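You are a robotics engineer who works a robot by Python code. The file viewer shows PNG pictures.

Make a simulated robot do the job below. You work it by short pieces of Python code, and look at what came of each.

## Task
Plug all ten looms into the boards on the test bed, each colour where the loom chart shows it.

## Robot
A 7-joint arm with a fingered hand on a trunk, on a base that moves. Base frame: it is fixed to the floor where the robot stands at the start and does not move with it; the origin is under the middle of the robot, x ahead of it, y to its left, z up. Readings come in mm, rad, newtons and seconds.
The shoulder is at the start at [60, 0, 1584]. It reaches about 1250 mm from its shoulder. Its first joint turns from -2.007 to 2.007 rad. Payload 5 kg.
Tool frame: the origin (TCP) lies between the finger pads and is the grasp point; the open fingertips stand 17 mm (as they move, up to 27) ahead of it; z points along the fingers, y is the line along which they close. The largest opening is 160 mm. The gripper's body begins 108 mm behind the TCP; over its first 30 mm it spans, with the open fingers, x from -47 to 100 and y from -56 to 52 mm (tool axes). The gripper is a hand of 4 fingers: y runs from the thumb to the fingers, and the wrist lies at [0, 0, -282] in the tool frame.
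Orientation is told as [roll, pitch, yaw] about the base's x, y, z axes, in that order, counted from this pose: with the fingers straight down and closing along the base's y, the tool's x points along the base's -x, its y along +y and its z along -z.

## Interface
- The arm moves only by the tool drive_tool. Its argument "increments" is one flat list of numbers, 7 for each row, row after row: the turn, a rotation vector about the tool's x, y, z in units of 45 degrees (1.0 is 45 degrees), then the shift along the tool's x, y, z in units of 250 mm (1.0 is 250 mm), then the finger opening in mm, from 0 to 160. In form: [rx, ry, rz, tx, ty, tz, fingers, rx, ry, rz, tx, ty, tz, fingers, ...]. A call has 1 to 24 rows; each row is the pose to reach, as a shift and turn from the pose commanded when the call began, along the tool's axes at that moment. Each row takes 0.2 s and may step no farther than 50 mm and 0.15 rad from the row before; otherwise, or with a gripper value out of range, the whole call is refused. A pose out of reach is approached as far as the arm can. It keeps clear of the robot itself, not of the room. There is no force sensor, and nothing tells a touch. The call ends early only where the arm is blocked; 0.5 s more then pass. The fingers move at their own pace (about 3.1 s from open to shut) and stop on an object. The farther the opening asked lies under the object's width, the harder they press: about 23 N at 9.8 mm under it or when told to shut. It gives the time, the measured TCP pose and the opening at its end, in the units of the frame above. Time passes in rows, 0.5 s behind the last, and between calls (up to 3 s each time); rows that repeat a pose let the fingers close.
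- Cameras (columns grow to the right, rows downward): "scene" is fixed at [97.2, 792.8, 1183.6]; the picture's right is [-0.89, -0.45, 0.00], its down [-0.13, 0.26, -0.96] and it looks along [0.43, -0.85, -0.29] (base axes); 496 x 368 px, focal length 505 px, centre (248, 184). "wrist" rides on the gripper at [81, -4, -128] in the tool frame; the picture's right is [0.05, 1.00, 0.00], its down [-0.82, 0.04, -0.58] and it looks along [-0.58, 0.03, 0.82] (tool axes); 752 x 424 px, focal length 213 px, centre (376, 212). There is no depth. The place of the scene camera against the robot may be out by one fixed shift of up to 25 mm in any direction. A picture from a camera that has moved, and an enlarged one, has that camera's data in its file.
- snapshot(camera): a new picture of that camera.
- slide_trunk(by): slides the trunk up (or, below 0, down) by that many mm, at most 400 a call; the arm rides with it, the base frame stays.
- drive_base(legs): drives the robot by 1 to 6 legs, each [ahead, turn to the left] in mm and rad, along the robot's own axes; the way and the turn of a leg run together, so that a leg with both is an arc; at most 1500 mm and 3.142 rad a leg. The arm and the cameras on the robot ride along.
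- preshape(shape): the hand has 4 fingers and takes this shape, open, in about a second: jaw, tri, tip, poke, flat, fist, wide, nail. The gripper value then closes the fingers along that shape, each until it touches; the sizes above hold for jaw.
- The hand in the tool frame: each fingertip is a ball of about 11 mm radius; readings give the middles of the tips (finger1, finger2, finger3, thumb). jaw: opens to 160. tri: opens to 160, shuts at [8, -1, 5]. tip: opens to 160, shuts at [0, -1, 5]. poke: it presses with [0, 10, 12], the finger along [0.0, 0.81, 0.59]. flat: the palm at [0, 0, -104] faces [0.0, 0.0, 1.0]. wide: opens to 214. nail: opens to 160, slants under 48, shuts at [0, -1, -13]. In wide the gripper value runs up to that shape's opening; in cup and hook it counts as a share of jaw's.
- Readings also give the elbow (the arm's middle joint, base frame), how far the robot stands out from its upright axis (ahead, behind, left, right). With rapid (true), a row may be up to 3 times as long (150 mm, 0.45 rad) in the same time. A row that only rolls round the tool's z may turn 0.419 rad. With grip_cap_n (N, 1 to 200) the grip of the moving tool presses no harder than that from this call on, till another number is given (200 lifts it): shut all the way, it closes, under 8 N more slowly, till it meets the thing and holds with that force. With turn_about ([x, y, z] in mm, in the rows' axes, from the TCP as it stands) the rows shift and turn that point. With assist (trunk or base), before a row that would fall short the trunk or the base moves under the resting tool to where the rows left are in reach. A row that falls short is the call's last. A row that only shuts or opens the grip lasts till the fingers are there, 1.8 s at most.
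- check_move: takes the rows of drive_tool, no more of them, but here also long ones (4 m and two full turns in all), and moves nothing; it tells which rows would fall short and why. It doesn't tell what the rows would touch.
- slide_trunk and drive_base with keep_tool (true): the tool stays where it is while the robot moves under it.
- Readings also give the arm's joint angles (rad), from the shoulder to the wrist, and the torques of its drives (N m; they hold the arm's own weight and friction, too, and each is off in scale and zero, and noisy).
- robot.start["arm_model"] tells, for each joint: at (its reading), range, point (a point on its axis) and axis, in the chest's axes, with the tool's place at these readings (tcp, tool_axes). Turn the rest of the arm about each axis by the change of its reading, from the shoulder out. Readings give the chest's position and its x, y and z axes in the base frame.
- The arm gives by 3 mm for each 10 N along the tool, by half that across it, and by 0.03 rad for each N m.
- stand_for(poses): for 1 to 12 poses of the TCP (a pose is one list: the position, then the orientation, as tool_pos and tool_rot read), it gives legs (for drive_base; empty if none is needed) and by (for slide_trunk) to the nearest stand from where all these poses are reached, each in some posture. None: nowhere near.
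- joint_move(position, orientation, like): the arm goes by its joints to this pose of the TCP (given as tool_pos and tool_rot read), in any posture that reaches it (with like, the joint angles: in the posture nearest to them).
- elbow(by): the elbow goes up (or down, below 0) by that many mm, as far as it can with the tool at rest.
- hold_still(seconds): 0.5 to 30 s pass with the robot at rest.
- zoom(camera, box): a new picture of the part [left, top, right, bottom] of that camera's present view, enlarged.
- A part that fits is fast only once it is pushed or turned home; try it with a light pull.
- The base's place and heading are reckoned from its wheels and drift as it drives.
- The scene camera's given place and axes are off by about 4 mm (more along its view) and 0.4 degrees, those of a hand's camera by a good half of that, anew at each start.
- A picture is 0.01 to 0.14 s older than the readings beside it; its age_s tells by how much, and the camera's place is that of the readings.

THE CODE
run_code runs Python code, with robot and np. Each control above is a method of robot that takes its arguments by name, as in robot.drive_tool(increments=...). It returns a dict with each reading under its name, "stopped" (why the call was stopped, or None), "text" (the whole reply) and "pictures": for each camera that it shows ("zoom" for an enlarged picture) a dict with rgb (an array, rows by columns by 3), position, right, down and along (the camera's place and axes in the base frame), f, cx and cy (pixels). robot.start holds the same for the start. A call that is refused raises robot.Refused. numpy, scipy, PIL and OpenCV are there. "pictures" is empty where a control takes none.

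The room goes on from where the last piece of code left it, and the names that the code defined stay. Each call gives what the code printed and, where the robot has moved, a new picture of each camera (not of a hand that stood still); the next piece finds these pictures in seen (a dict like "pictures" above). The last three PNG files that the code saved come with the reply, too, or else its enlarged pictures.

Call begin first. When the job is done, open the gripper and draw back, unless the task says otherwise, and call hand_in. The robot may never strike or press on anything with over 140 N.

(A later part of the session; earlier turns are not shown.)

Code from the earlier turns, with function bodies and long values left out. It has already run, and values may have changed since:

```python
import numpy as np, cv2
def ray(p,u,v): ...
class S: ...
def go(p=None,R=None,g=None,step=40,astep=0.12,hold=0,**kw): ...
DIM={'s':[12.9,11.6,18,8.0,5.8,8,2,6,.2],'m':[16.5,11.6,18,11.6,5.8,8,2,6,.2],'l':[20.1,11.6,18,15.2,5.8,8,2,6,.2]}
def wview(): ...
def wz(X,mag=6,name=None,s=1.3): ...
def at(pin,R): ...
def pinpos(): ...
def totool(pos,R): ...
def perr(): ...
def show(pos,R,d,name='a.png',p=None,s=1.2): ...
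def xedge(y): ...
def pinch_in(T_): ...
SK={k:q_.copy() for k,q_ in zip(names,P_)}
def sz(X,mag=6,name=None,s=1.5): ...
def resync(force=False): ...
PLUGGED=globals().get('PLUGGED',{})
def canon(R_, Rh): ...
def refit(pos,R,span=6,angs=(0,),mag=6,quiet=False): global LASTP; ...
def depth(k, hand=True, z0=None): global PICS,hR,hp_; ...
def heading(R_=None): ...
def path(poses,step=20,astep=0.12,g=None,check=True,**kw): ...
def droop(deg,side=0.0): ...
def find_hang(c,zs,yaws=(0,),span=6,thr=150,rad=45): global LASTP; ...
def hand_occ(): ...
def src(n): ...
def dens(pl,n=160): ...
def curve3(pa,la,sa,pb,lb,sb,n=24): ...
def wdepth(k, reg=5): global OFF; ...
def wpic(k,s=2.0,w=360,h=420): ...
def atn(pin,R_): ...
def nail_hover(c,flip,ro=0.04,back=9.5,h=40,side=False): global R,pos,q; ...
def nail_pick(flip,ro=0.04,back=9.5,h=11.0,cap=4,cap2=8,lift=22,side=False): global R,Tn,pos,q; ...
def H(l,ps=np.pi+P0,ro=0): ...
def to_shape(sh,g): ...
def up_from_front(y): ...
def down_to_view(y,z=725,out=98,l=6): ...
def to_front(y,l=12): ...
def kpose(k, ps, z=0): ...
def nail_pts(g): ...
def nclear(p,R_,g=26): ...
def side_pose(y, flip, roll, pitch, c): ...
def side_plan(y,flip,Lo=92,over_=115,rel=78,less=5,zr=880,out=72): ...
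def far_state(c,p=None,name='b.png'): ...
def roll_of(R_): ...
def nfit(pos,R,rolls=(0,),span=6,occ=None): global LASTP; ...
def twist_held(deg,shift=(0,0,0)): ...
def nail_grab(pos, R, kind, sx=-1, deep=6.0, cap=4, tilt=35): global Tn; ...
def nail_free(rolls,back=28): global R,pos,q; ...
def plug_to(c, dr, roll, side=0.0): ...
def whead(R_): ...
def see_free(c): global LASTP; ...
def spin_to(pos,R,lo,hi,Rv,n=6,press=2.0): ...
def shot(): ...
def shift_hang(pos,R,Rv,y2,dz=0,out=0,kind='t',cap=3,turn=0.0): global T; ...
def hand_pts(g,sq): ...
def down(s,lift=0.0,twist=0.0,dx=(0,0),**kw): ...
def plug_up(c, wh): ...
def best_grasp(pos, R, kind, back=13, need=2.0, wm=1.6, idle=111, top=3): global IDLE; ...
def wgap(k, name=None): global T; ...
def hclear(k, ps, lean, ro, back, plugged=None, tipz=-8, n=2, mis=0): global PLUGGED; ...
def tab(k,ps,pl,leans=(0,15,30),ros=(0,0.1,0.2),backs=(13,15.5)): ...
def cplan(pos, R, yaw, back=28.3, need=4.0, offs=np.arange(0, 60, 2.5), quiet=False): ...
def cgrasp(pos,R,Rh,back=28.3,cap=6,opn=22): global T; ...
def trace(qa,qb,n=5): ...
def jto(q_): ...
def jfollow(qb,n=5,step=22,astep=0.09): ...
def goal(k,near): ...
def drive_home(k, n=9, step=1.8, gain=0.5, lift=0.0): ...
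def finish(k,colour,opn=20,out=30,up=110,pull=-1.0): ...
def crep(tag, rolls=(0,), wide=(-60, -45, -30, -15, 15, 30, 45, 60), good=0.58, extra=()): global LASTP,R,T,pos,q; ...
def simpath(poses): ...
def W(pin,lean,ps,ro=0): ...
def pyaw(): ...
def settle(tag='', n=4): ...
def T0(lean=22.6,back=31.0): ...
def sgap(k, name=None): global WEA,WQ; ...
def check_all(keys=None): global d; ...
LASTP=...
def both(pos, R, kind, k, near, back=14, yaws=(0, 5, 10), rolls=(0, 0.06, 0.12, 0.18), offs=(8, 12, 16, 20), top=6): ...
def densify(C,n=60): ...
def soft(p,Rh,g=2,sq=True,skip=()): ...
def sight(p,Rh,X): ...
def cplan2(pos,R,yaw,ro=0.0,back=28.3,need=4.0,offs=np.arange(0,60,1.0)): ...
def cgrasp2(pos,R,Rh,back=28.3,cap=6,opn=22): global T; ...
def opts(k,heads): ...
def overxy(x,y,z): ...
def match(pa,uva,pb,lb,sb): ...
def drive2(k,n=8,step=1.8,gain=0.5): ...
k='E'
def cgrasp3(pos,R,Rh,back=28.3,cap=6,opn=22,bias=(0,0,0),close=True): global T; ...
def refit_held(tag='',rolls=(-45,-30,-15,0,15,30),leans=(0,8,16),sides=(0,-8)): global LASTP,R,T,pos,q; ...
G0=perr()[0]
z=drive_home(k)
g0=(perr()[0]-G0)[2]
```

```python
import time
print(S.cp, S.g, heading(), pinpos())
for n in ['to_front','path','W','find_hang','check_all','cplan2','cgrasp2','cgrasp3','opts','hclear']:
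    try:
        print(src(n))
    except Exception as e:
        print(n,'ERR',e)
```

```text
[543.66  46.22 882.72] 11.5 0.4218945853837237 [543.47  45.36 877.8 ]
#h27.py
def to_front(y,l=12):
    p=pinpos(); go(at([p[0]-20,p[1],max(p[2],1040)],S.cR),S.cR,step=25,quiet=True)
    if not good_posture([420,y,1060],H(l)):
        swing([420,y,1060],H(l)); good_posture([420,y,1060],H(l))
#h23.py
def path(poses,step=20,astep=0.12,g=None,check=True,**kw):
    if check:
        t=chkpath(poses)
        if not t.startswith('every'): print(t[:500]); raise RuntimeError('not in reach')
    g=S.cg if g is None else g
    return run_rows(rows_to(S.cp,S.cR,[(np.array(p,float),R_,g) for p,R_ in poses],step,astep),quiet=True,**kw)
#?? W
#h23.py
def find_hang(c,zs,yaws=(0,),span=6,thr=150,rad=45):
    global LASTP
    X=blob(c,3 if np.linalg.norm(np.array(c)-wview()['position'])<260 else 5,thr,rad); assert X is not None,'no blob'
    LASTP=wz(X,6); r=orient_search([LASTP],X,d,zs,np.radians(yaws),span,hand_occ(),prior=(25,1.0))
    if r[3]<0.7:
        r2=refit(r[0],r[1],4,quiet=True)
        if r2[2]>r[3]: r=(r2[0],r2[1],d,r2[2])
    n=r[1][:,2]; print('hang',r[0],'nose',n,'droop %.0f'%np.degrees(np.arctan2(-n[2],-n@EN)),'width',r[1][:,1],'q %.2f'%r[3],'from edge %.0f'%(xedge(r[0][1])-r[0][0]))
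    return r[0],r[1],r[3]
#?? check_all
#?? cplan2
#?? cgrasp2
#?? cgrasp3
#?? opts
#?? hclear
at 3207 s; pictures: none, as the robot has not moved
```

```python
import inspect,types
names=[k for k,v in globals().items() if isinstance(v,types.FunctionType)]
out=[]
for n in names:
    try:
        out.append(n+str(inspect.signature(globals()[n])))
    except Exception as e: pass
print('; '.join(out))
```

```text
aussian_filter(input, sigma, order=0, output=None, mode='reflect', cval=0.0, truncate=4.0, *, radius=None, axes=None); plug_boxes(d); box_edges(); hit_box(o, P, lo, hi, eps=0.35); hit_caps(o, P, a, b, r); edge_samples(boxes, o, sp=0.8, rnd=(0.7, 0.5, 0.0)); edge_pts(boxes, smp, o, rnd=(0.7, 0.5, 0.0)); prep(p); search(p, uv, n, rng); fit_plug(pics, pos, R, d, free=(), rngs=(2.0, 1.2, 0.7, 0.4, 0.3), occ=(), prior=(30, 1.0), flat=None, inner=0.25, zmin=None); draw_plug(p, pos, R, d, s=1.5, im=None, col=(255, 0, 255)); lying(psi); ontool(p, u, v, pose, x=0); cmdcam(p); wview(); wz(X, mag=6, name=None, s=1.3); fingers_occ(g=None); Rz(a); Ry(a); Rx(a); handR(psi, tilt=0.0, roll=0.0); at(pin, R); pinpos(); flatp(z, sz=0.3); psi_of(R); crop(im, p, X, s, w, h); best_fit(pics, starts, d, **kw); draw_balls(im, p, s, tips=None); inhand(pos, R); track(pos, R, d, rngs=(2.5, 1.5, 1, 0.6, 0.4, 0.3), **kw); totool(pos, R); fromtool(T); rep(tag, quiet=False, dp=0.0, sig=0.5, extra=()); lowpts(); perr(); resync(force=False); arc(pins, Rs, g=None, **kw); tool_for(Ppos, PR, T_=None); coarse(p, pos, R, d, span=8, angs=(-0.15, 0, 0.15), axis=(0, 0, 1), occ=(), top=4); find_flat(c, psi, d, zc=785.8, span=10, dpsi=0.2, mag=6, p=None, side=False, sz=3); show(pos, R, d, name='a.png', p=None, s=1.2); xedge(y); edge_pick(cap=7, back=10, lift=14, opn=7, flip=False, dy=0.0, ro=-0.015); find_free(pos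, R, d, span=6, angs=(-0.3, -0.2, -0.1, 0, 0.1, 0.2, 0.3), p=None, mag=6); grasp_R(R, piv, sgn=1); from_pinch(pp, piv, tw=0.0); pinch_in(T_); pivot_of(T_); wall_pin(E, u, th, zc=-3.0, push=0.0); edge_ray(p, E0, half=22, rng=5); edge_from(rs, E0); face_pin(E, th, zc=-3.0, push=0.0); faceR(be); sched(s); fs_(x); bacam(vi, p); hp(im, res=0.2); sccam(p); sview(); ortho_v(p, c, z, half, res=0.2); make_ref(k); register(p, k, span=9); upright(yaw); yaw_of(R); score_pose(pics, pos, R, d, occ=()); find_up(pics, c, d, yaws, span=12, tiltsig=0.15, occ=()); two_views(X, k); show2(pics, pos, R, d, name='a.png', s=2.0, w=420, h=420); hang_rep(k, yaws=None, span=10, quiet=False); swing(pin, Rh, way=0, step=25, astep=0.14, g=None, **kw); loc(v); crane_to(k, e, tgt, speed=6, wait=1.5); refit(pos, R, span=6, angs=(0,), mag=6, quiet=False); tip_eq(k); path(poses, step=20, astep=0.12, g=None, check=True, **kw); px(p, u, v, X, s=2.0, w=420, h=420, k=0); sockR(k, T_=None); held(k, quiet=False, tag='', reg=4.5, scene=True, span=8); hand_occ(); align(k, e, ea, z, gain=1.0, step=4, **kw); uvs(u, v, second=False); fk(qq, chest=None); ik(p, R_, q0, chest=None, w=(0, 0, 1, 0, 0.3, 0, 0.3)); jmove(p, R_, like); gosafe(p, R_, **kw); cam_pnp(keys, span=9); find_dangle(c, span=14, yaws=None, scene=False, tiltsig=0.15, pre=None); grid(im, c, half, res, step=50); ony(p, u, v, y); above(p, u, v, X); hand_pts(g, sq); clear(tp, tR, g=12, sq=True, skip=(), n=3); width_of(T_); hang_grasp(pos, R, Rh, back=12.5, cap=10, opn=9, approach=None); orient_search(pics, c, d, zs, yaws=array([0.  , 0.26, 0.52, 0.79, 1.05, 1.31, 1.57, 1.83, 2.09, 2.36, 2.62, 2.88]), span=6, occ=(), top=4, rngs=(1.8, 1.2, 0.8, 0.5, 0.4), prior=(30, 1.0)); leanR(psi, lean, roll=0.0); Rfrom(y, z); nose_pose(a, s, L); refind(span=12, angs=(0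,), mag=6); canon(R_, Rh); grasp(pos, R, Rh, back=12.5, bias=0.0, cap=10, opn=9, approach=None); level_R(psi, tilt=0.0); theta_of(u); cmask(p, col); cable_pt(pw, ps, uv, col, zr=(785, 900)); fixframe(keys, span=9); over(k, z); hover(k, step=10, z=10); enter(k, e, ea, cap=18); push(k, e, steps=(4.5, 3, 2.5, 2, 2, 1.5, 1.5), first=True, twist=0.0, lift=0.0); sock_off(p, k, occ=(), plug=None, span=4.0, res=0.1); showk(k, name='a.png', s=2.0, w=420, h=420); edge_score(p, pos, R_, occ=(), zmin=None); depth(k, hand=True, z0=None); release(k, colour, out=30, up=110, extra=9); homeclear(k, ps, ti, ro=0.04, plugged=None, back=12.5); heading(R_=None); chkpath(poses); blob(c, mag=3, thr=150, rad=45, p=None); droop(deg, side=0.0); find_hang(c, zs, yaws=(0,), span=6, thr=150, rad=45); minimize(fun, x0, args=(), method=None, jac=None, hess=None, hessp=None, bounds=None, constraints=(), tol=None, callback=None, options=None); hang_shape(Lo, EI=4070.0, w=0.011, W=1.0, n=30); plan_grasp(pos, R, kind, cam, back=12.5, need=3.0, offs=array([ 0. ,  2.5,  5. ,  7.5, 10. , 12.5, 15. , 17.5, 20. , 22.5, 25. , 27.5, 30. , 32.5, 35. , 37.5, 40. , 42.5, 45. , 47.5, 50. , 52.5, 55. , 57.5, 60. ,
       62.5, 65. , 67.5, 70. , 72.5]), mis=(0, 0.08), opn=9); natural(Lo, y, EI=3500); place_plug(pos_, n, roll=0.0, **kw); let_go(extra=14, back=30, wait=1.0); seat(k); _run_rows(rows, quiet=False, contact=False, **kw); hp_pose(pin, ps, tl=0.0, ro=0.0); RA(ax, deg); out_poses(y, roll=0, over_=100, rel=75, dr=32, out=94, zr=741, flip=False); draw_out(y, roll=0, **kw); seg_clear(a, b, r); arm_clear(qq=None, chest=None); focc_nail(); nrep(tag, quiet=False); nail_place(y, Lo=85, EI=5500, roll=0.0, less=6); good_posture(pin, Rh, j3=-0.5); posture_ok(); lift_loom(y, ps_end, xy_end, way, tl=0.0); sock_pivot(k, psi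, target=86, thmax=70, cap=7, zc=-2.6); rep_wide(pivs); mark(p, pts, s=1.0, col=(255, 0, 255)); splprep(x, w=None, u=None, ub=None, ue=None, k=3, task=0, s=None, t=None, full_output=0, nest=None, per=0, quiet=1); splev(x, tck, der=0, ext=0); dens(pl, n=160); curve3(pa, la, sa, pb, lb, sb, n=24); H(l, ps=3.1035926535897933, ro=0); wdepth(k, reg=5); down(s, lift=0.0, twist=0.0, dx=(0, 0), **kw); wpic(k, s=2.0, w=360, h=420); atn(pin, R_); nail_hover(c, flip, ro=0.04, back=9.5, h=40, side=False); nail_pick(flip, ro=0.04, back=9.5, h=11.0, cap=4, cap2=8, lift=22, side=False); to_shape(sh, g); up_from_front(y); down_to_view(y, z=725, out=98, l=6); to_front(y, l=12); kpose(k, ps, z=0); nail_pts(g); nclear(p, R_, g=26); side_pose(y, flip, roll, pitch, c); side_plan(y, flip, Lo=92, over_=115, rel=78, less=5, zr=880, out=72); far_state(c, p=None, name='b.png'); roll_of(R_); nfit(pos, R, rolls=(0,), span=6, occ=None); nail_grab(pos, R, kind, sx=-1, deep=6.0, cap=4, tilt=35); twist_held(deg, shift=(0, 0, 0)); nail_free(rolls, back=28); plug_to(c, dr, roll, side=0.0); whead(R_); see_free(c); spin_to(pos, R, lo, hi, Rv, n=6, press=2.0); shot(); shift_hang(pos, R, Rv, y2, dz=0, out=0, kind='t', cap=3, turn=0.0); _hp0(g, sq); plug_up(c, wh); best_grasp(pos, R, kind, back=13, need=2.0, wm=1.6, idle=111, top=3); wgap(k, name=None); hclear(k, ps, lean, ro, back, plugged=None, tipz=-8, n=2, mis=0); tab(k, ps, pl, leans=(0, 15, 30), ros=(0, 0.1, 0.2), backs=(13, 15.5)); cplan(pos, R, yaw, back=28.3, need=4.0, offs=array([ 0. ,  2.5,  5. ,  7.5, 10. , 12.5, 15. , 17.5, 20. , 22.5, 25. , 27.5, 30. , 32.5, 35. , 37.5, 40. , 42.5, 45. , 47.5, 50. , 52.5, 55. , 57.5]), quiet=False); cgrasp(pos, R, Rh, back=28.3, cap=6, opn=22); trace(qa, qb, n=5); jto(q_); jfollow(qb, n=5, step=22, astep=0.09);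 goal(k, near); drive_home(k, n=9, step=1.8, gain=0.5, lift=0.0); finish(k, colour, opn=20, out=30, up=110, pull=-1.0); crep(tag, rolls=(0,), wide=(-60, -45, -30, -15, 15, 30, 45, 60), good=0.58, extra=()); simpath(poses); W(pin, lean, ps, ro=0); pyaw(); settle(tag='', n=4); T0(lean=22.6, back=31.0); sgap(k, name=None); check_all(keys=None); both(pos, R, kind, k, near, back=14, yaws=(0, 5, 10), rolls=(0, 0.06, 0.12, 0.18), offs=(8, 12, 16, 20), top=6); densify(C, n=60); soft(p, Rh, g=2, sq=True, skip=()); sight(p, Rh, X); cplan2(pos, R, yaw, ro=0.0, back=28.3, need=4.0, offs=array([ 0.,  1.,  2.,  3.,  4.,  5.,  6.,  7.,  8.,  9., 10., 11., 12., 13., 14., 15., 16., 17., 18., 19., 20., 21., 22., 23., 24., 25., 26., 27., 28., 29.,
       30., 31., 32., 33., 34., 35., 36., 37., 38., 39., 40., 41., 42., 43., 44., 45., 46., 47., 48., 49., 50., 51., 52., 53., 54., 55., 56., 57., 58., 59.])); cgrasp2(pos, R, Rh, back=28.3, cap=6, opn=22); opts(k, heads); overxy(x, y, z); match(pa, uva, pb, lb, sb); drive2(k, n=8, step=1.8, gain=0.5); cgrasp3(pos, R, Rh, back=28.3, cap=6, opn=22, bias=(0, 0, 0), close=True); refit_held(tag='', rolls=(-45, -30, -15, 0, 15, 30), leans=(0, 8, 16), sides=(0, -8))
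at 3207 s; pictures: none, as the robot has not moved
```

```python
go(S.cp+np.array([0,0,40.]),S.cR,step=10,quiet=True)
print(pinpos())
```

```text
[543.47  45.36 917.8 ]
at 3208 s; pictures: scene, wrist
```

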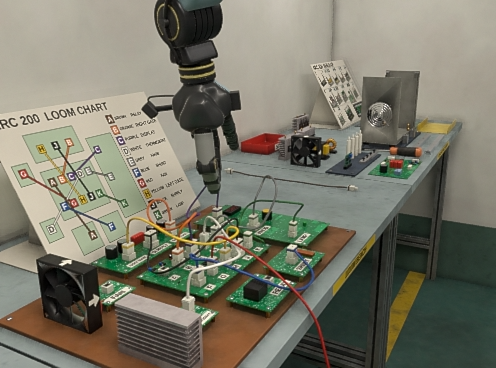

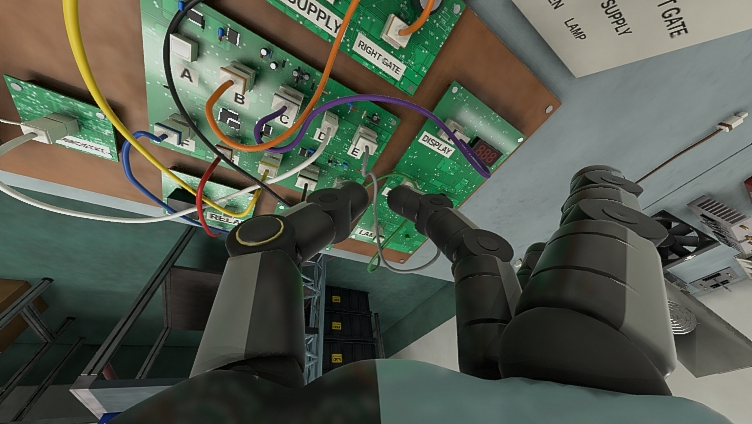

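```python
go(S.cp+np.array([0,0,80.]),S.cR,step=14,quiet=True)
print(pinpos())
check_all()
```

```text
[543.47  45.36 997.8 ]
{'SHUNT': (-8.75, 1.93), 'F': (-8.5, 1.49), 'KNOB': (-8.5, 2.26), 'LAMP': (-8.0, 1.82), 'C': (-8.5, 1.74), 'DISPLAY': (-7.25, 1.62), 'B': (-8.75, 2.13), 'RGATE': (-8.75, 1.5), 'THERMO': (-8.75, 1.97), 'D': (-8.75, 1.42), 'H': (-8.75, 1.87), 'K': (-8.5, 1.95), 'LGATE': (-8.75, 2.15), 'J': (-8.75, 1.56), 'SUPPLY': (-8.75, 2.12), 'G': (-8.75, 1.49), 'E': (-8.5, 1.58)}
at 3210 s; pictures: scene, wrist, 4510_zoom.png, 4511_zoom.png, 4512_zoom.png
```

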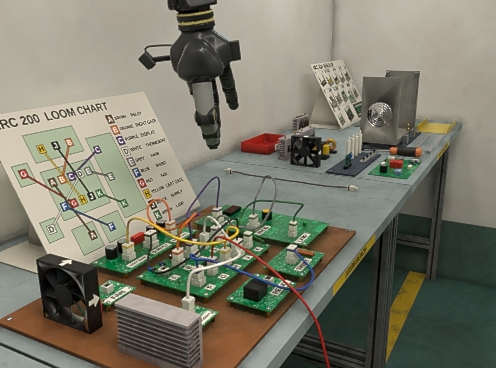

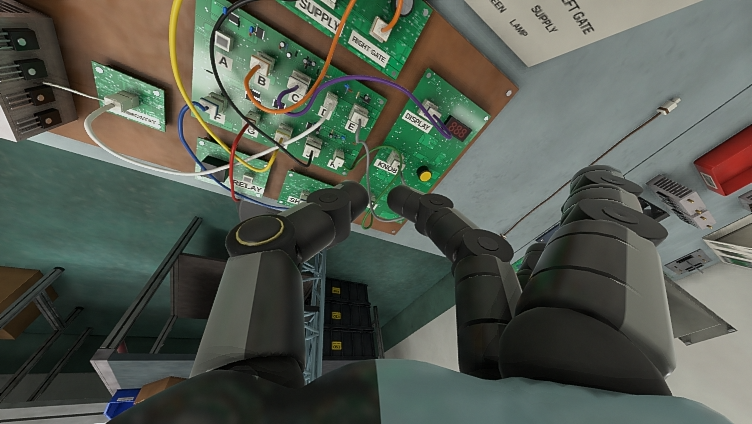

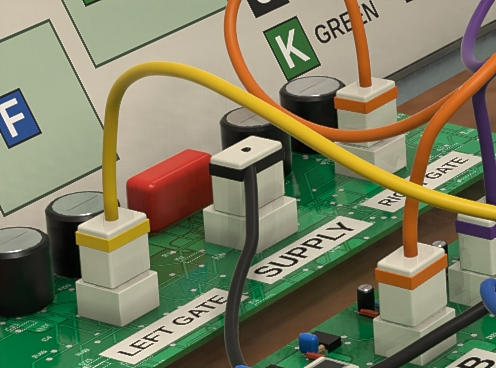

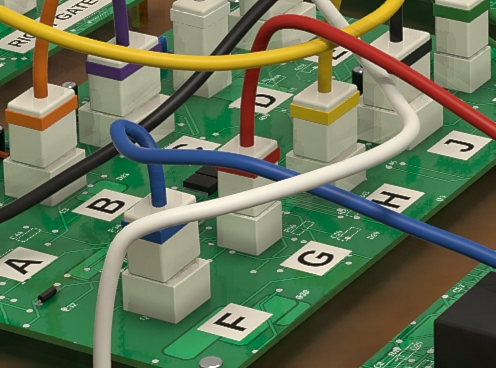

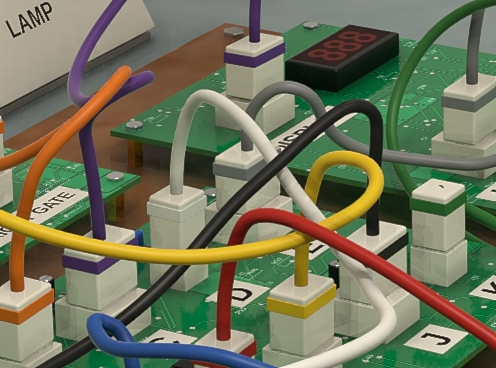

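```python
k='FAN'; d=np.array(DIM['s'],float)
y=176; xe=xedge(y)
to_front(y)
print(pinpos(),heading())
path([W([xe-60,y,920],4,178),W([xe-105,y,800],4,178),W([xe-98,y,735],6,178)])
print(pinpos(), S.r['joints'] if 'joints' in S.r else list(S.r.keys()))
```

```text
want [-0.79  0.67 -0.5   2.21 -2.12 -0.25  1.03]
joint move None [-0.19 -0.73  1.16] [-0.846, 0.675, -0.541, 2.208, -2.07, -0.274, 0.986]
resync [-0.19 -0.73  1.16] [ 1.72 -5.58 -3.67]
[ 419.63  175.72 1061.01] 3.100969198402032
[212.91 176.   735.  ] ['stopped', 'text', 'time', 'tool_pos', 'tool_rot', 'grip_width', 'shape', 'fingertips', 'joint angles', 'joint torques', 'elbow', "joints allow a turn about the tool's z of", 'trunk travel left (down, up)', 'robot x, y, heading', 'stands out', 'chest position', 'chest axes', 'pictures']
at 3223 s; pictures: scene, wrist
```

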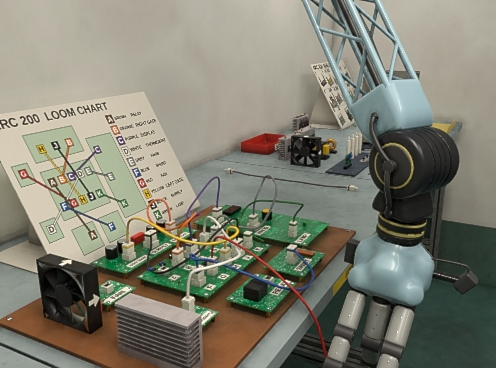

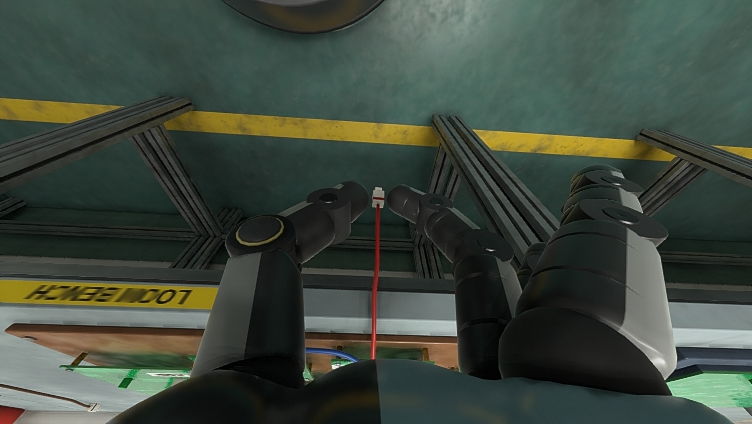

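```python
p=wview()
print(p['position'])
o=np.array(p['position']); r_=ray(p,378,197)
print(r_)
```

```text
[118.89 173.62 855.33]
(array([118.89, 173.62, 855.33]), array([ 0.6 ,  0.02, -0.8 ]))
at 3223 s; pictures: none, as the robot has not moved
```

```python
o,v=r_
c=o+v*(270-o[0])/v[0]
print(c)
pos,R,q=find_hang(c,[droop(65),droop(80)],yaws=np.arange(0,180,15),rad=55)
show(pos,R,d,'a.png',p=LASTP)
```

```text
[270.   178.61 656.08]
hang [270.63 178.97 648.54] nose [-0.14  0.01 -0.99] droop 82 width [ 0.1   0.99 -0.  ] q 0.77 from edge 40
at 3223 s; pictures: a.png
```

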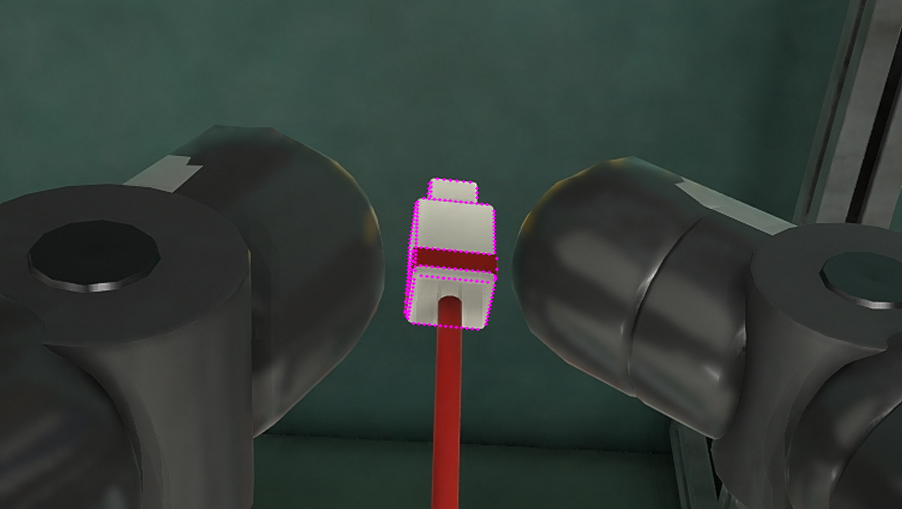

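```python
print(PLUGGED.keys())
for back in (14,30):
    for ps in (0,15,30,45,60,75,90,270,300,330):
        row=[]
        for lean in (0,10,20,30):
            try:
                r=hclear('FAN',ps,lean,0.0,back)
                row.append(str(r)[:70])
            except Exception as e:
                row.append('E'+str(e)[:40])
        print(back,ps,row)
```

```text
dict_keys(['SHUNT', 'F', 'KNOB', 'LAMP', 'C', 'DISPLAY', 'B', 'RGATE', 'THERMO', 'D', 'H', 'K', 'LGATE', 'J', 'SUPPLY', 'G', 'E'])
14 0 ["[(-12.7, 'th', 'fan'), (2.8, 'idle+30', 'LGATEplug')]", "[(-13.2, 'th', 'fan'), (3.0, 'idle+30', 'LGATEplug')]", "[(-13.5, 'th', 'fan'), (2.6, 'idle+30', 'LGATE')]", "[(-13.5, 'th', 'fan'), (-0.9, 'idle+30', 'gates')]"]
14 15 ["[(-11.2, 'th', 'fan'), (1.3, 'idle+30', 'LGATEplug')]", "[(-13.8, 'th', 'fan'), (1.1, 'idle+30', 'LGATEplug')]", "[(-16.6, 'th', 'fan'), (0.8, 'idle+30', 'LGATEplug')]", "[(-18.9, 'th', 'fan'), (-0.9, 'idle+30', 'gates')]"]
14 30 ["[(-6.2, 'th', 'fan'), (6.5, 'idle+30', 'cap1')]", "[(-11.1, 'th', 'fan'), (5.6, 'idle+30', 'cap1')]", "[(-16.0, 'th', 'fan'), (3.9, 'idle+30', 'gates')]", "[(-20.4, 'th', 'fan'), (-0.9, 'idle+30', 'gates')]"]
14 45 ["[(-3.1, 'idle-30', 'LGATEplug'), (2.1, 'th', 'fan')]", "[(-4.8, 'th', 'fan'), (-2.8, 'idle-30', 'LGATEplug')]", "[(-11.5, 'th', 'fan'), (-0.1, 'idle-30', 'LGATEplug')]", "[(-18.1, 'th', 'fan'), (3.6, 'idle+30', 'gates')]"]
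14 60 ["[(1.2, 'idle-30', 'cap1'), (11.9, 'f2nail', 'fanb')]", "[(4.3, 'idle-30', 'cap1'), (4.9, 'th', 'fan')]", "[(-3.6, 'th', 'fan'), (8.6, 'idle-30', 'cap1')]", "[(-12.9, 'th', 'fan'), (11.2, 'thnail', 'fanb')]"]
14 75 ["[(11.9, 'f2nail', 'fanb'), (14.8, 'idle-30', 'gates')]", "[(11.4, 'f2nail', 'fanb'), (16.6, 'th', 'fan')]", "[(6.3, 'th', 'fan'), (11.2, 'thnail', 'fanb')]", "[(-4.8, 'th', 'fan'), (11.2, 'thnail', 'fanb')]"]
14 90 ["[(11.9, 'f2nail', 'fanb'), (18.2, 'idle+30', 'fan')]", "[(7.7, 'idle+30', 'fan'), (11.4, 'f2nail', 'fanb')]", "[(-1.6, 'idle+30', 'fan'), (11.2, 'thnail', 'fanb')]", "[(-6.9, 'idle+30', 'fan'), (11.2, 'thnail', 'fanb')]"]
14 270 ["[(11.9, 'f2nail', 'fanb'), (17.6, 'idle-30', 'fan')]", "[(11.4, 'f2nail', 'fanb'), (21.4, 'idle+30', 'bed')]", "[(11.2, 'thnail', 'fanb'), (16.4, 'idle+30', 'bed')]", "[(11.2, 'thnail', 'fanb'), (11.6, 'idle+30', 'bed')]"]
14 300 ["[(11.9, 'f2nail', 'fanb'), (13.4, 'idle+30', 'A')]", "[(8.9, 'idle+30', 'main'), (11.1, 'idle+30', 'A')]", "[(3.9, 'idle+30', 'main'), (8.9, 'idle+30', 'A')]", "[(-0.9, 'idle+30', 'main'), (6.1, 'idle+30', 'A')]"]
14 330 ["[(-6.2, 'th', 'fan'), (4.6, 'idle+30', 'parts2')]", "[(-1.5, 'th', 'fan'), (-0.6, 'idle+30', 'parts2')]", "[(-5.6, 'idle+30', 'parts2'), (1.6, 'idle+30', 'A')]", "[(-9.8, 'idle+30', 'parts2'), (-1.2, 'idle+30', 'A')]"]
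30 0 ["[(1.3, 'th', 'fan'), (7.0, 'idle+30', 'LGATEplug')]", "[(0.9, 'th', 'fan'), (4.6, 'idle+30', 'LGATEplug')]", "[(-0.5, 'th', 'fan'), (4.5, 'idle+30', 'LGATEplug')]", "[(-3.3, 'th', 'fan'), (4.4, 'idle+30', 'LGATEplug')]"]
30 15 ["[(2.5, 'th', 'fan'), (5.9, 'idle+30', 'LGATEplug')]", "[(0.3, 'th', 'fan'), (2.8, 'idle+30', 'LGATEplug')]", "[(-2.6, 'th', 'fan'), (0.9, 'idle+30', 'LGATEplug')]", "[(-6.6, 'th', 'fan'), (0.2, 'idle+30', 'LGATEplug')]"]
30 30 ["[(6.1, 'th', 'fan'), (14.0, 'idle-30', 'LGATEplug')]", "[(2.2, 'th', 'fan'), (11.8, 'idle+30', 'cap1')]", "[(-2.4, 'th', 'fan'), (8.2, 'idle+30', 'cap1')]", "[(-7.8, 'th', 'fan'), (5.0, 'idle+30', 'cap1')]"]
30 45 ["[(3.0, 'idle-30', 'LGATEplug'), (11.9, 'th', 'fan')]", "[(6.4, 'th', 'fan'), (7.6, 'idle-30', 'LGATEplug')]", "[(0.2, 'th', 'fan'), (12.6, 'idle-30', 'LGATEplug')]", "[(-6.5, 'th', 'fan'), (17.2, 'idle+30', 'gates')]"]
30 60 ["[(12.6, 'idle-30', 'cap1'), (17.0, 'idle-30', 'LGATEplug')]", "[(12.6, 'th', 'fan'), (17.4, 'idle-30', 'cap1')]", "[(4.8, 'th', 'fan'), (22.4, 'idle-30', 'cap1')]", "[(-3.3, 'th', 'fan'), (27.2, 'thnail', 'fanb')]"]
30 75 ["[(26.0, 'idle-30', 'cap1'), (27.9, 'f2nail', 'fanb')]", "[(21.7, 'th', 'fan'), (27.4, 'f2nail', 'fanb')]", "[(12.5, 'th', 'fan'), (27.2, 'thnail', 'fanb')]", "[(3.1, 'th', 'fan'), (27.2, 'thnail', 'fanb')]"]
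30 90 ["[(24.5, 'idle+30', 'fan'), (27.9, 'f2nail', 'fanb')]", "[(15.8, 'idle+30', 'fan'), (27.4, 'f2nail', 'fanb')]", "[(7.0, 'idle+30', 'fan'), (27.2, 'thnail', 'fanb')]", "[(1.2, 'idle+30', 'fan'), (27.2, 'thnail', 'fanb')]"]
30 270 ["[(22.1, 'idle-30', 'sink'), (23.8, 'idle-30', 'fan')]", "[(22.5, 'idle-30', 'sink'), (27.4, 'f2nail', 'fanb')]", "[(23.8, 'idle-30', 'sink'), (27.2, 'thnail', 'fanb')]", "[(26.0, 'idle-30', 'sink'), (27.2, 'idle+30', 'thermob')]"]
30 300 ["[(20.1, 'th', 'fan'), (25.0, 'idle+30', 'A')]", "[(21.0, 'idle+30', 'A'), (24.9, 'idle+30', 'main')]", "[(18.0, 'idle+30', 'A'), (19.9, 'idle+30', 'main')]", "[(15.1, 'idle+30', 'main'), (16.2, 'idle+30', 'A')]"]
30 330 ["[(6.1, 'th', 'fan'), (15.3, 'idle+30', 'Bplug')]", "[(9.2, 'th', 'fan'), (13.3, 'idle+30', 'Bplug')]", "[(10.4, 'idle+30', 'parts2'), (11.4, 'th', 'fan')]", "[(5.7, 'idle+30', 'parts2'), (6.9, 'idle+30', 'A')]"]
at 3223 s; pictures: none, as the robot has not moved
```

```python
for yaw in (0,10,20,25,30,35):
    for ro in (0,0.08,0.16):
        try:
            Rc=cplan2(pos,R,yaw,ro,back=27.7,need=3.0)
        except Exception as e:
            print(yaw,ro,'E',e)
```

```text
plan: yaw 0 off 22.0 (3.9, 'idle-30', 'bench') heading 174 z [ 0.24 -0.03 -0.97]
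plan: yaw 0 off 25.0 (3.1, 'idle-30', 'bench') heading 174 z [ 0.3   0.04 -0.95]
plan: yaw 0 off 34.0 (3.2, 'idle-30', 'bench') heading 173 z [ 0.45  0.09 -0.89]
plan: yaw 10 off 11.0 (3.3, 'idle-30', 'bench') heading 184 z [ 0.05  0.03 -1.  ]
plan: yaw 10 off 12.0 (3.4, 'idle-30', 'bench') heading 183 z [ 0.06  0.11 -0.99]
plan: yaw 10 off 13.0 (3.3, 'idle-30', 'bench') heading 183 z [ 0.08  0.18 -0.98]
plan: yaw 20 off 8.0 (3.6, 'palm', 'bench') heading 194 z [-0.01  0.05 -1.  ]
plan: yaw 20 off 13.0 (4.0, 'palm', 'bench') heading 193 z [ 0.06  0.14 -0.99]
plan: yaw 20 off 17.0 (4.3, 'palm', 'bench') heading 193 z [ 0.11  0.23 -0.97]
plan: yaw 25 off 11.0 (3.1, 'th', 'bench') heading 199 z [ 0.04  0.08 -1.  ]
plan: yaw 25 off 14.0 (3.1, 'palm', 'bench') heading 198 z [ 0.07  0.17 -0.98]
plan: yaw 25 off 19.0 (3.6, 'palm', 'bench') heading 198 z [ 0.12  0.26 -0.96]
plan: yaw 30 off 16.0 (3.6, 'th', 'bench') heading 204 z [ 0.11  0.13 -0.99]
plan: yaw 30 off 16.0 (3.1, 'palm', 'bench') heading 203 z [ 0.08  0.2  -0.98]
plan: yaw 30 off 22.0 (3.9, 'palm', 'bench') heading 203 z [ 0.15  0.3  -0.94]
plan: yaw 35 off 21.0 (3.9, 'th', 'bench') heading 209 z [ 0.18  0.19 -0.97]
plan: yaw 35 off 21.0 (3.9, 'th', 'bench') heading 208 z [ 0.14  0.25 -0.96]
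plan: yaw 35 off 25.0 (3.7, 'palm', 'bench') heading 208 z [ 0.17  0.34 -0.92]
at 3223 s; pictures: none, as the robot has not moved
```

```python
Rc=cplan2(pos,R,25,0.0,back=27.7,need=4.0)
print(Rc)
r=cgrasp3(pos,R,Rc,back=27.7,cap=6,close=False)
print(r)
```

```text
plan: yaw 25 off 12.0 (4.2, 'th', 'bench') heading 199 z [ 0.06  0.08 -1.  ]
[[-0.94 -0.32  0.06]
 [-0.32  0.94  0.08]
 [-0.08  0.06 -1.  ]]
plug [271.68 178.73 648.55] nose [-0.15  0.01 -0.99] width [0.1 1.  0. ] q 0.93
around [ -0.3   -0.65 -27.66] 0.92
None
at 3228 s; pictures: scene, wrist, 4526_zoom.png, 4528_zoom.png
```

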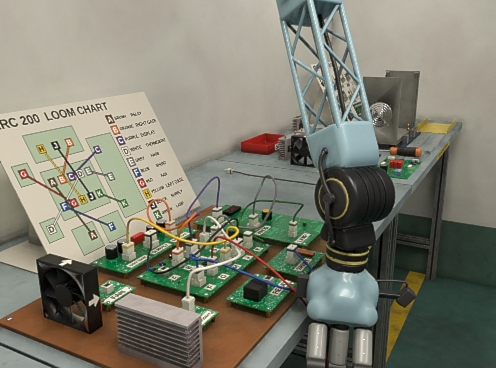

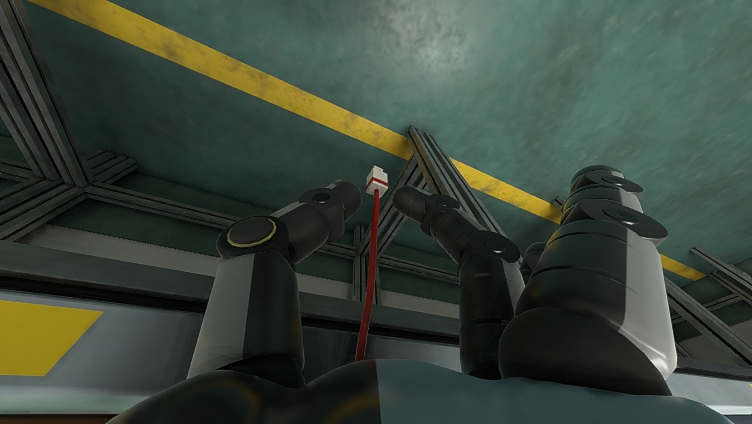

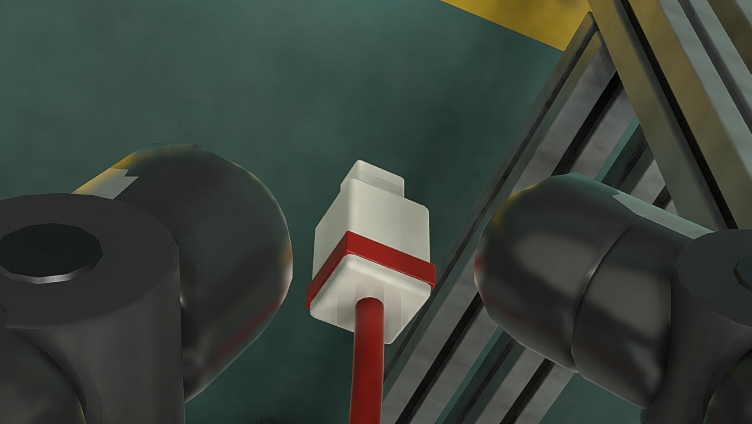

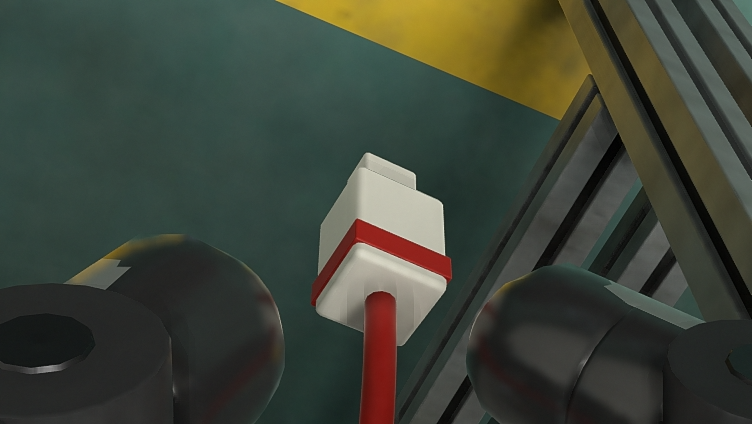

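```python
import dis
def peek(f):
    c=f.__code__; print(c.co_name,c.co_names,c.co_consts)
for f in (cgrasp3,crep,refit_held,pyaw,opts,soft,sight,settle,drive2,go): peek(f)
print(src('go')); print(src('held')); print(src('align')); print(src('down')); print(src('drive_home')); print(src('over'))
```

```text
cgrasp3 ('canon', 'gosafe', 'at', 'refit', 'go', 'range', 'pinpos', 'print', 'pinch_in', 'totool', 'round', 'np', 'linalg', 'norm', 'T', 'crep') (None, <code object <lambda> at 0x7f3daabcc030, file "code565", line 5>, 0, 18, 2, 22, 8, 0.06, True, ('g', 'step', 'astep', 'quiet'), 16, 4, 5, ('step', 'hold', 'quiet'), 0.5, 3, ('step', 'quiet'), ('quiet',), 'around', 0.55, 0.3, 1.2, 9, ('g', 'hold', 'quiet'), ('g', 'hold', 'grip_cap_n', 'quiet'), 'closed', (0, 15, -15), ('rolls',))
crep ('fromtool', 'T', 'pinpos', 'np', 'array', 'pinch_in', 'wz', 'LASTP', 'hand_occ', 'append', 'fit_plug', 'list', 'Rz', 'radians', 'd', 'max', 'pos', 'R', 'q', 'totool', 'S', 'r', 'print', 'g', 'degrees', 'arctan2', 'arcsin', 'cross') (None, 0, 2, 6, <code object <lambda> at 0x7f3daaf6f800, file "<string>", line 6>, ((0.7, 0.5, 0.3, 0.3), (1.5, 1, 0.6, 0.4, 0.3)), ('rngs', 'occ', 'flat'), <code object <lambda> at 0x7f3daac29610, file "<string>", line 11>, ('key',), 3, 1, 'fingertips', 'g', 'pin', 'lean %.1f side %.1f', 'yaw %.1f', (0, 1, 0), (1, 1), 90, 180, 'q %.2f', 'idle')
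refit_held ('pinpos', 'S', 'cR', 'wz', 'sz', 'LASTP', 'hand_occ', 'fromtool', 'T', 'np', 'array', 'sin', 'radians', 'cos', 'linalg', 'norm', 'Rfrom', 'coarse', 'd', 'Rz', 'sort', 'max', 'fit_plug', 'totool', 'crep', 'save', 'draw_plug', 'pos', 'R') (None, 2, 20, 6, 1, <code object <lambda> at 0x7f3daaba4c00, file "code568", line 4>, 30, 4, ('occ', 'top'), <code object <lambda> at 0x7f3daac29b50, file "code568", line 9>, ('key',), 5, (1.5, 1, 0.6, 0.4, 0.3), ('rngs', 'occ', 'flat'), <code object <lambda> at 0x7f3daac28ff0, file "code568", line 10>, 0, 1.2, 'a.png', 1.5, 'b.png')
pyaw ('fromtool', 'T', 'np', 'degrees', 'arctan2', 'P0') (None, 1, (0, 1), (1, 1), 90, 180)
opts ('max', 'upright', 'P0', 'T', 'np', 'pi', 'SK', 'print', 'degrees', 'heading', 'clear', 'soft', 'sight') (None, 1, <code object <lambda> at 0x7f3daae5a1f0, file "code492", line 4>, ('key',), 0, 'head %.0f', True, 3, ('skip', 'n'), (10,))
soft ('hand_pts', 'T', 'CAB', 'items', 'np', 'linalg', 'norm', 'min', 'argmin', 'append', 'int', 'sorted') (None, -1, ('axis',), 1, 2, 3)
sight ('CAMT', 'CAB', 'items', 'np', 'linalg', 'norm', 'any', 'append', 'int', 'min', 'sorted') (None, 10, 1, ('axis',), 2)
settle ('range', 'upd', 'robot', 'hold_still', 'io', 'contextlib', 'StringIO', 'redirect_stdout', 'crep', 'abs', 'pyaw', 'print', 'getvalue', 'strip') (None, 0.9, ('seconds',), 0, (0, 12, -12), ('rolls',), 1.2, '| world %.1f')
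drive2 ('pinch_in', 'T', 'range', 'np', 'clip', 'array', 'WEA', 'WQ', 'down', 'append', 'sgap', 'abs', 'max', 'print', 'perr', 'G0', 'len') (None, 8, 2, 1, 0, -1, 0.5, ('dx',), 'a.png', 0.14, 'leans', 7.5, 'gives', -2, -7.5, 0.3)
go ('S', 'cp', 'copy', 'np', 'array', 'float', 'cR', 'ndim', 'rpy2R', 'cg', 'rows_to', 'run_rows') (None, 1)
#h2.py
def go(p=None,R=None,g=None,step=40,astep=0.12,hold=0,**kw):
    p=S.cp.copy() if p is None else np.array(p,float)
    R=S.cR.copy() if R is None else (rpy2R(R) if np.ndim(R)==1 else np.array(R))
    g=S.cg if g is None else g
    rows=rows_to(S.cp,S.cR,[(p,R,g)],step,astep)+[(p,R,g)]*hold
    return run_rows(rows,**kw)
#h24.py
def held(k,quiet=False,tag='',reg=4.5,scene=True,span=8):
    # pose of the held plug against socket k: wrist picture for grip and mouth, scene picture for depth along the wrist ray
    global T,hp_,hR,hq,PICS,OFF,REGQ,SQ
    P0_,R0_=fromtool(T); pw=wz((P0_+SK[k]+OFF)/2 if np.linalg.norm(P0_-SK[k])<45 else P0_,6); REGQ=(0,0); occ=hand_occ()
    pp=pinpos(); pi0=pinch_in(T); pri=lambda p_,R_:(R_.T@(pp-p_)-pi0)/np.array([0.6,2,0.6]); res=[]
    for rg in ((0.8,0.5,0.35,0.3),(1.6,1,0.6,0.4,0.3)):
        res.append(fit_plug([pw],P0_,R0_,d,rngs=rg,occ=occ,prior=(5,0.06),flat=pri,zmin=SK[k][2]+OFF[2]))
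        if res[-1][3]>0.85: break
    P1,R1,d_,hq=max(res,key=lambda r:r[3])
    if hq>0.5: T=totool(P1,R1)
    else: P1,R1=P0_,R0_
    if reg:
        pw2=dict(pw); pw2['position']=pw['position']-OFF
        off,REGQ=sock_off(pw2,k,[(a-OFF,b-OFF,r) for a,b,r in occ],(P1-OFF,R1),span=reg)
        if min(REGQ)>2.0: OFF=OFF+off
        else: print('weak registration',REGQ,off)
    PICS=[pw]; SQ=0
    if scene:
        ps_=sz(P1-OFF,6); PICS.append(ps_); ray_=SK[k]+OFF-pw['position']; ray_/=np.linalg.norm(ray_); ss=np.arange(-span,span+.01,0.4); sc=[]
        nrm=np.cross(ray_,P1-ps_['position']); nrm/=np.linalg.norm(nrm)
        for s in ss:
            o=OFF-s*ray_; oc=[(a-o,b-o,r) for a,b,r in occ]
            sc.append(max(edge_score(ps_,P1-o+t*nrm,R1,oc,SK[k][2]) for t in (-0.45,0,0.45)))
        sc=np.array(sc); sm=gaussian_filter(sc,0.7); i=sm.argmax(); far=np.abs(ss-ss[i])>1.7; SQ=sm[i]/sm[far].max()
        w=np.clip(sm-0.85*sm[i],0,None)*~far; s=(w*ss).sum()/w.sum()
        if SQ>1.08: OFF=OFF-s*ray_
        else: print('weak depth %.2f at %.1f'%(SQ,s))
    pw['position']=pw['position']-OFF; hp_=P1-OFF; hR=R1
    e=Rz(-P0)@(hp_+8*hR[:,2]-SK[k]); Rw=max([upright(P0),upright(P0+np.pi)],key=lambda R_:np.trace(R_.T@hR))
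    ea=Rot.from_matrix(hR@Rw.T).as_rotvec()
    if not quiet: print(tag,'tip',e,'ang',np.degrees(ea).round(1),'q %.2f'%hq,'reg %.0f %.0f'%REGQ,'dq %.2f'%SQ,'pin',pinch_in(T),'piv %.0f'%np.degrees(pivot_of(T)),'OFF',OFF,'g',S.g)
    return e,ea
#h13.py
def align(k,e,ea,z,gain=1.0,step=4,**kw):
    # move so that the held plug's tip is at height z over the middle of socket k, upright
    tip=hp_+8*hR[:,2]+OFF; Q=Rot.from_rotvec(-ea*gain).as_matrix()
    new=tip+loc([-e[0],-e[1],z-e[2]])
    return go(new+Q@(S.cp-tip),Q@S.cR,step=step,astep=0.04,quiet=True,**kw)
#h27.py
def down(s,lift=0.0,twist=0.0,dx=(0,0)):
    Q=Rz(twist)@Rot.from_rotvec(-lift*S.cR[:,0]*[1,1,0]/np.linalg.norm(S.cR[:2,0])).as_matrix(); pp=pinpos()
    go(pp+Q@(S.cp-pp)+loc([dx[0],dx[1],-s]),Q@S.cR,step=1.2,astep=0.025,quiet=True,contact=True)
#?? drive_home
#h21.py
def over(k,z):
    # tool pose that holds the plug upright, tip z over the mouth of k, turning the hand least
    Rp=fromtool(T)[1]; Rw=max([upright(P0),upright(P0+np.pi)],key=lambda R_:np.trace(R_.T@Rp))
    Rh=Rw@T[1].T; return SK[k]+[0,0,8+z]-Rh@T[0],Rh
at 3228 s; pictures: none, as the robot has not moved
```

```python
r2=refit(np.array([271.68,178.73,648.55]),R,2)
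pos,R=r2[0],canon(r2[1],S.cR)
T=totool(pos,R); print(pinch_in(T))
go(g=9,hold=3,quiet=True)
go(g=0,hold=8,grip_cap_n=6,quiet=True)
crep('closed',rolls=(0,15,-15))
show(pos,R,d,'a.png',p=LASTP)
```

```text
plug [271.22 178.95 648.82] nose [-0.15  0.02 -0.99] width [0.09 1.   0.  ] q 0.92
[ -0.23   0.52 -27.54]
closed g 0.1 pin [ -0.36  -1.02 -28.99] lean 11.2 side 0.7 yaw 11.8 q 0.96 idle 110.2 111.8
at 3232 s; pictures: scene, wrist, a.png
```

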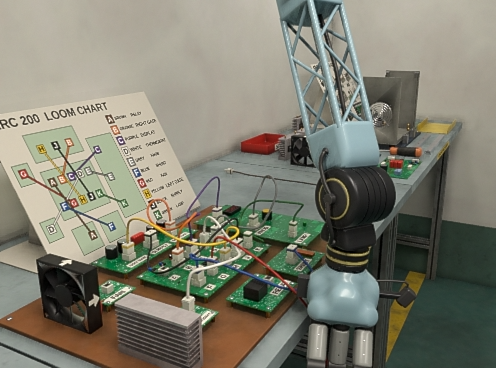

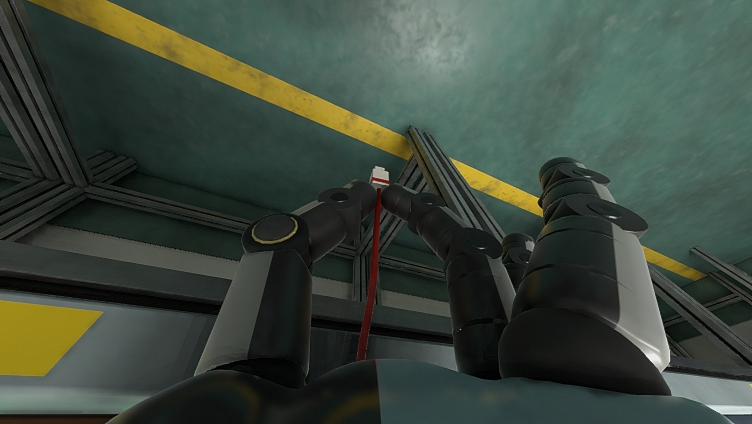

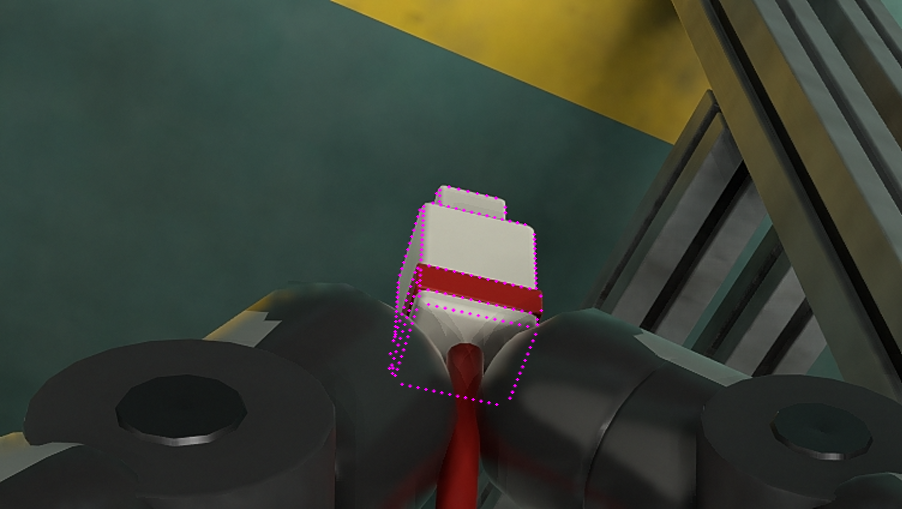

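```python
pp=pinpos(); print(pp,np.degrees(heading()))
go(g=0,hold=1,grip_cap_n=8,quiet=True)
Rn=S.cR.copy()
poses=[(at(pp+[-14,0,20],Rn),Rn),(at(pp+[-24,0,110],Rn),Rn),W([265,182,850],8,192),W([305,186,930],10,185)]
print(simpath(poses))
path(poses,step=16)
settle('up')
```

```text
[275.51 179.   676.03] 198.99150075279067
   [262. 179. 696.] [-0.01  1.44  0.33  2.09 -2.6   0.5   0.79] 
   [252. 179. 786.] [-0.02  1.25  0.36  2.26 -2.55  0.49  0.82] 
   [265. 182. 850.] [-0.07  1.11  0.38  2.34 -2.44  0.54  0.91] 
   [305. 186. 930.] [-0.08  0.9   0.39  2.36 -2.22  0.42  0.87] 
None
up g 0.1 pin [ -0.32  -1.02 -29.01] lean 11.3 side 0.7 yaw 11.3 q 0.95 idle 108.3 107.2 | world -4.2
at 3239 s; pictures: scene, wrist, 4540_zoom.png, 4542_zoom.png
```

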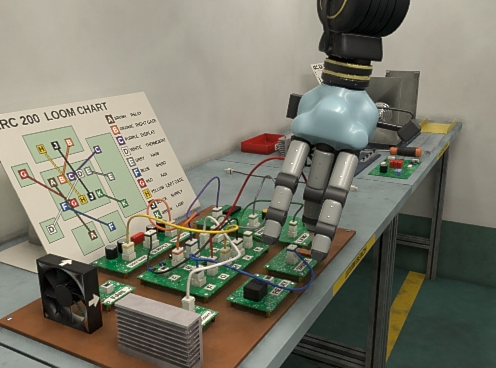

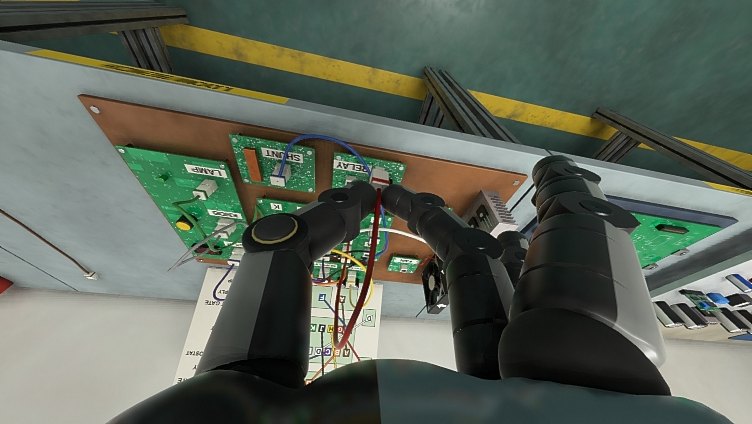

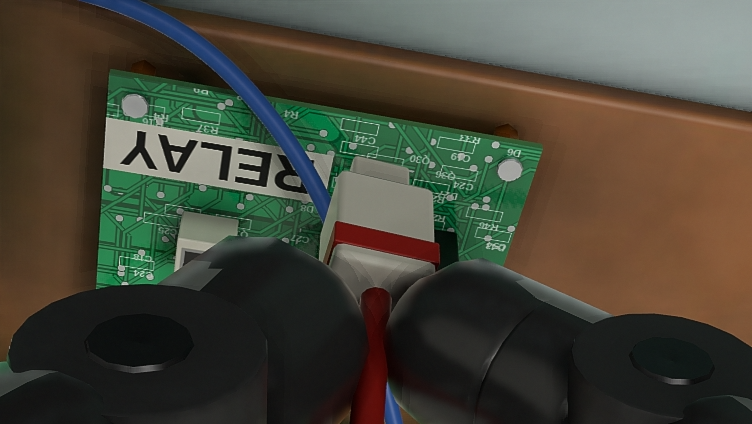

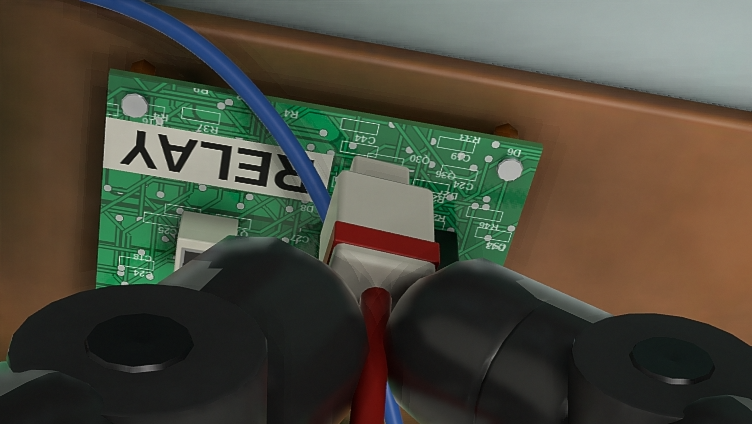

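```python
def orb(a,r,z): 
    return [SK['G'][0]+r*np.cos(np.radians(a)),SK['G'][1]+r*np.sin(np.radians(a)),z]
poses=[W(orb(160,175,945),10,175),W(orb(140,172,950),10,160),W(orb(115,170,950),10,140)]
print(simpath(poses+[W(orb(90,168,950),10,115),W(orb(65,168,950),10,90),W(orb(47,166,950),10,60),W(orb(47,166,850),10,30)]))
path(poses,step=16,astep=0.08)
settle('115')
sz(np.array(orb(115,85,900)),2.5,'a.png')
```

```text
[318. 227. 945.] [-0.14  0.88  0.44  2.3  -1.92  0.44  0.82] 
   [351. 277. 950.] [-0.22  0.9   0.45  2.15 -1.55  0.47  0.77] 
   [410. 321. 950.] [-0.25  0.97  0.47  1.93 -1.2   0.58  0.76] 
   [482. 335. 950.] [-0.25  1.05  0.47  1.68 -0.95  0.73  0.86] 
   [553. 319. 950.] [-0.22  1.13  0.46  1.44 -0.78  0.87  1.03] 
   [595. 288. 950.] [-0.17  1.19  0.44  1.28 -0.64  0.97  1.33] 
   [595. 288. 850.] [-0.17  1.36  0.42  1.15 -0.57  0.93  1.75] 
None
115 g 0.1 pin [ -0.45  -0.64 -28.74] lean 11.7 side 1.2 yaw 11.8 q 0.87 idle 106.7 107.5 | world -49.6
at 3244 s; pictures: scene, wrist, a.png
```

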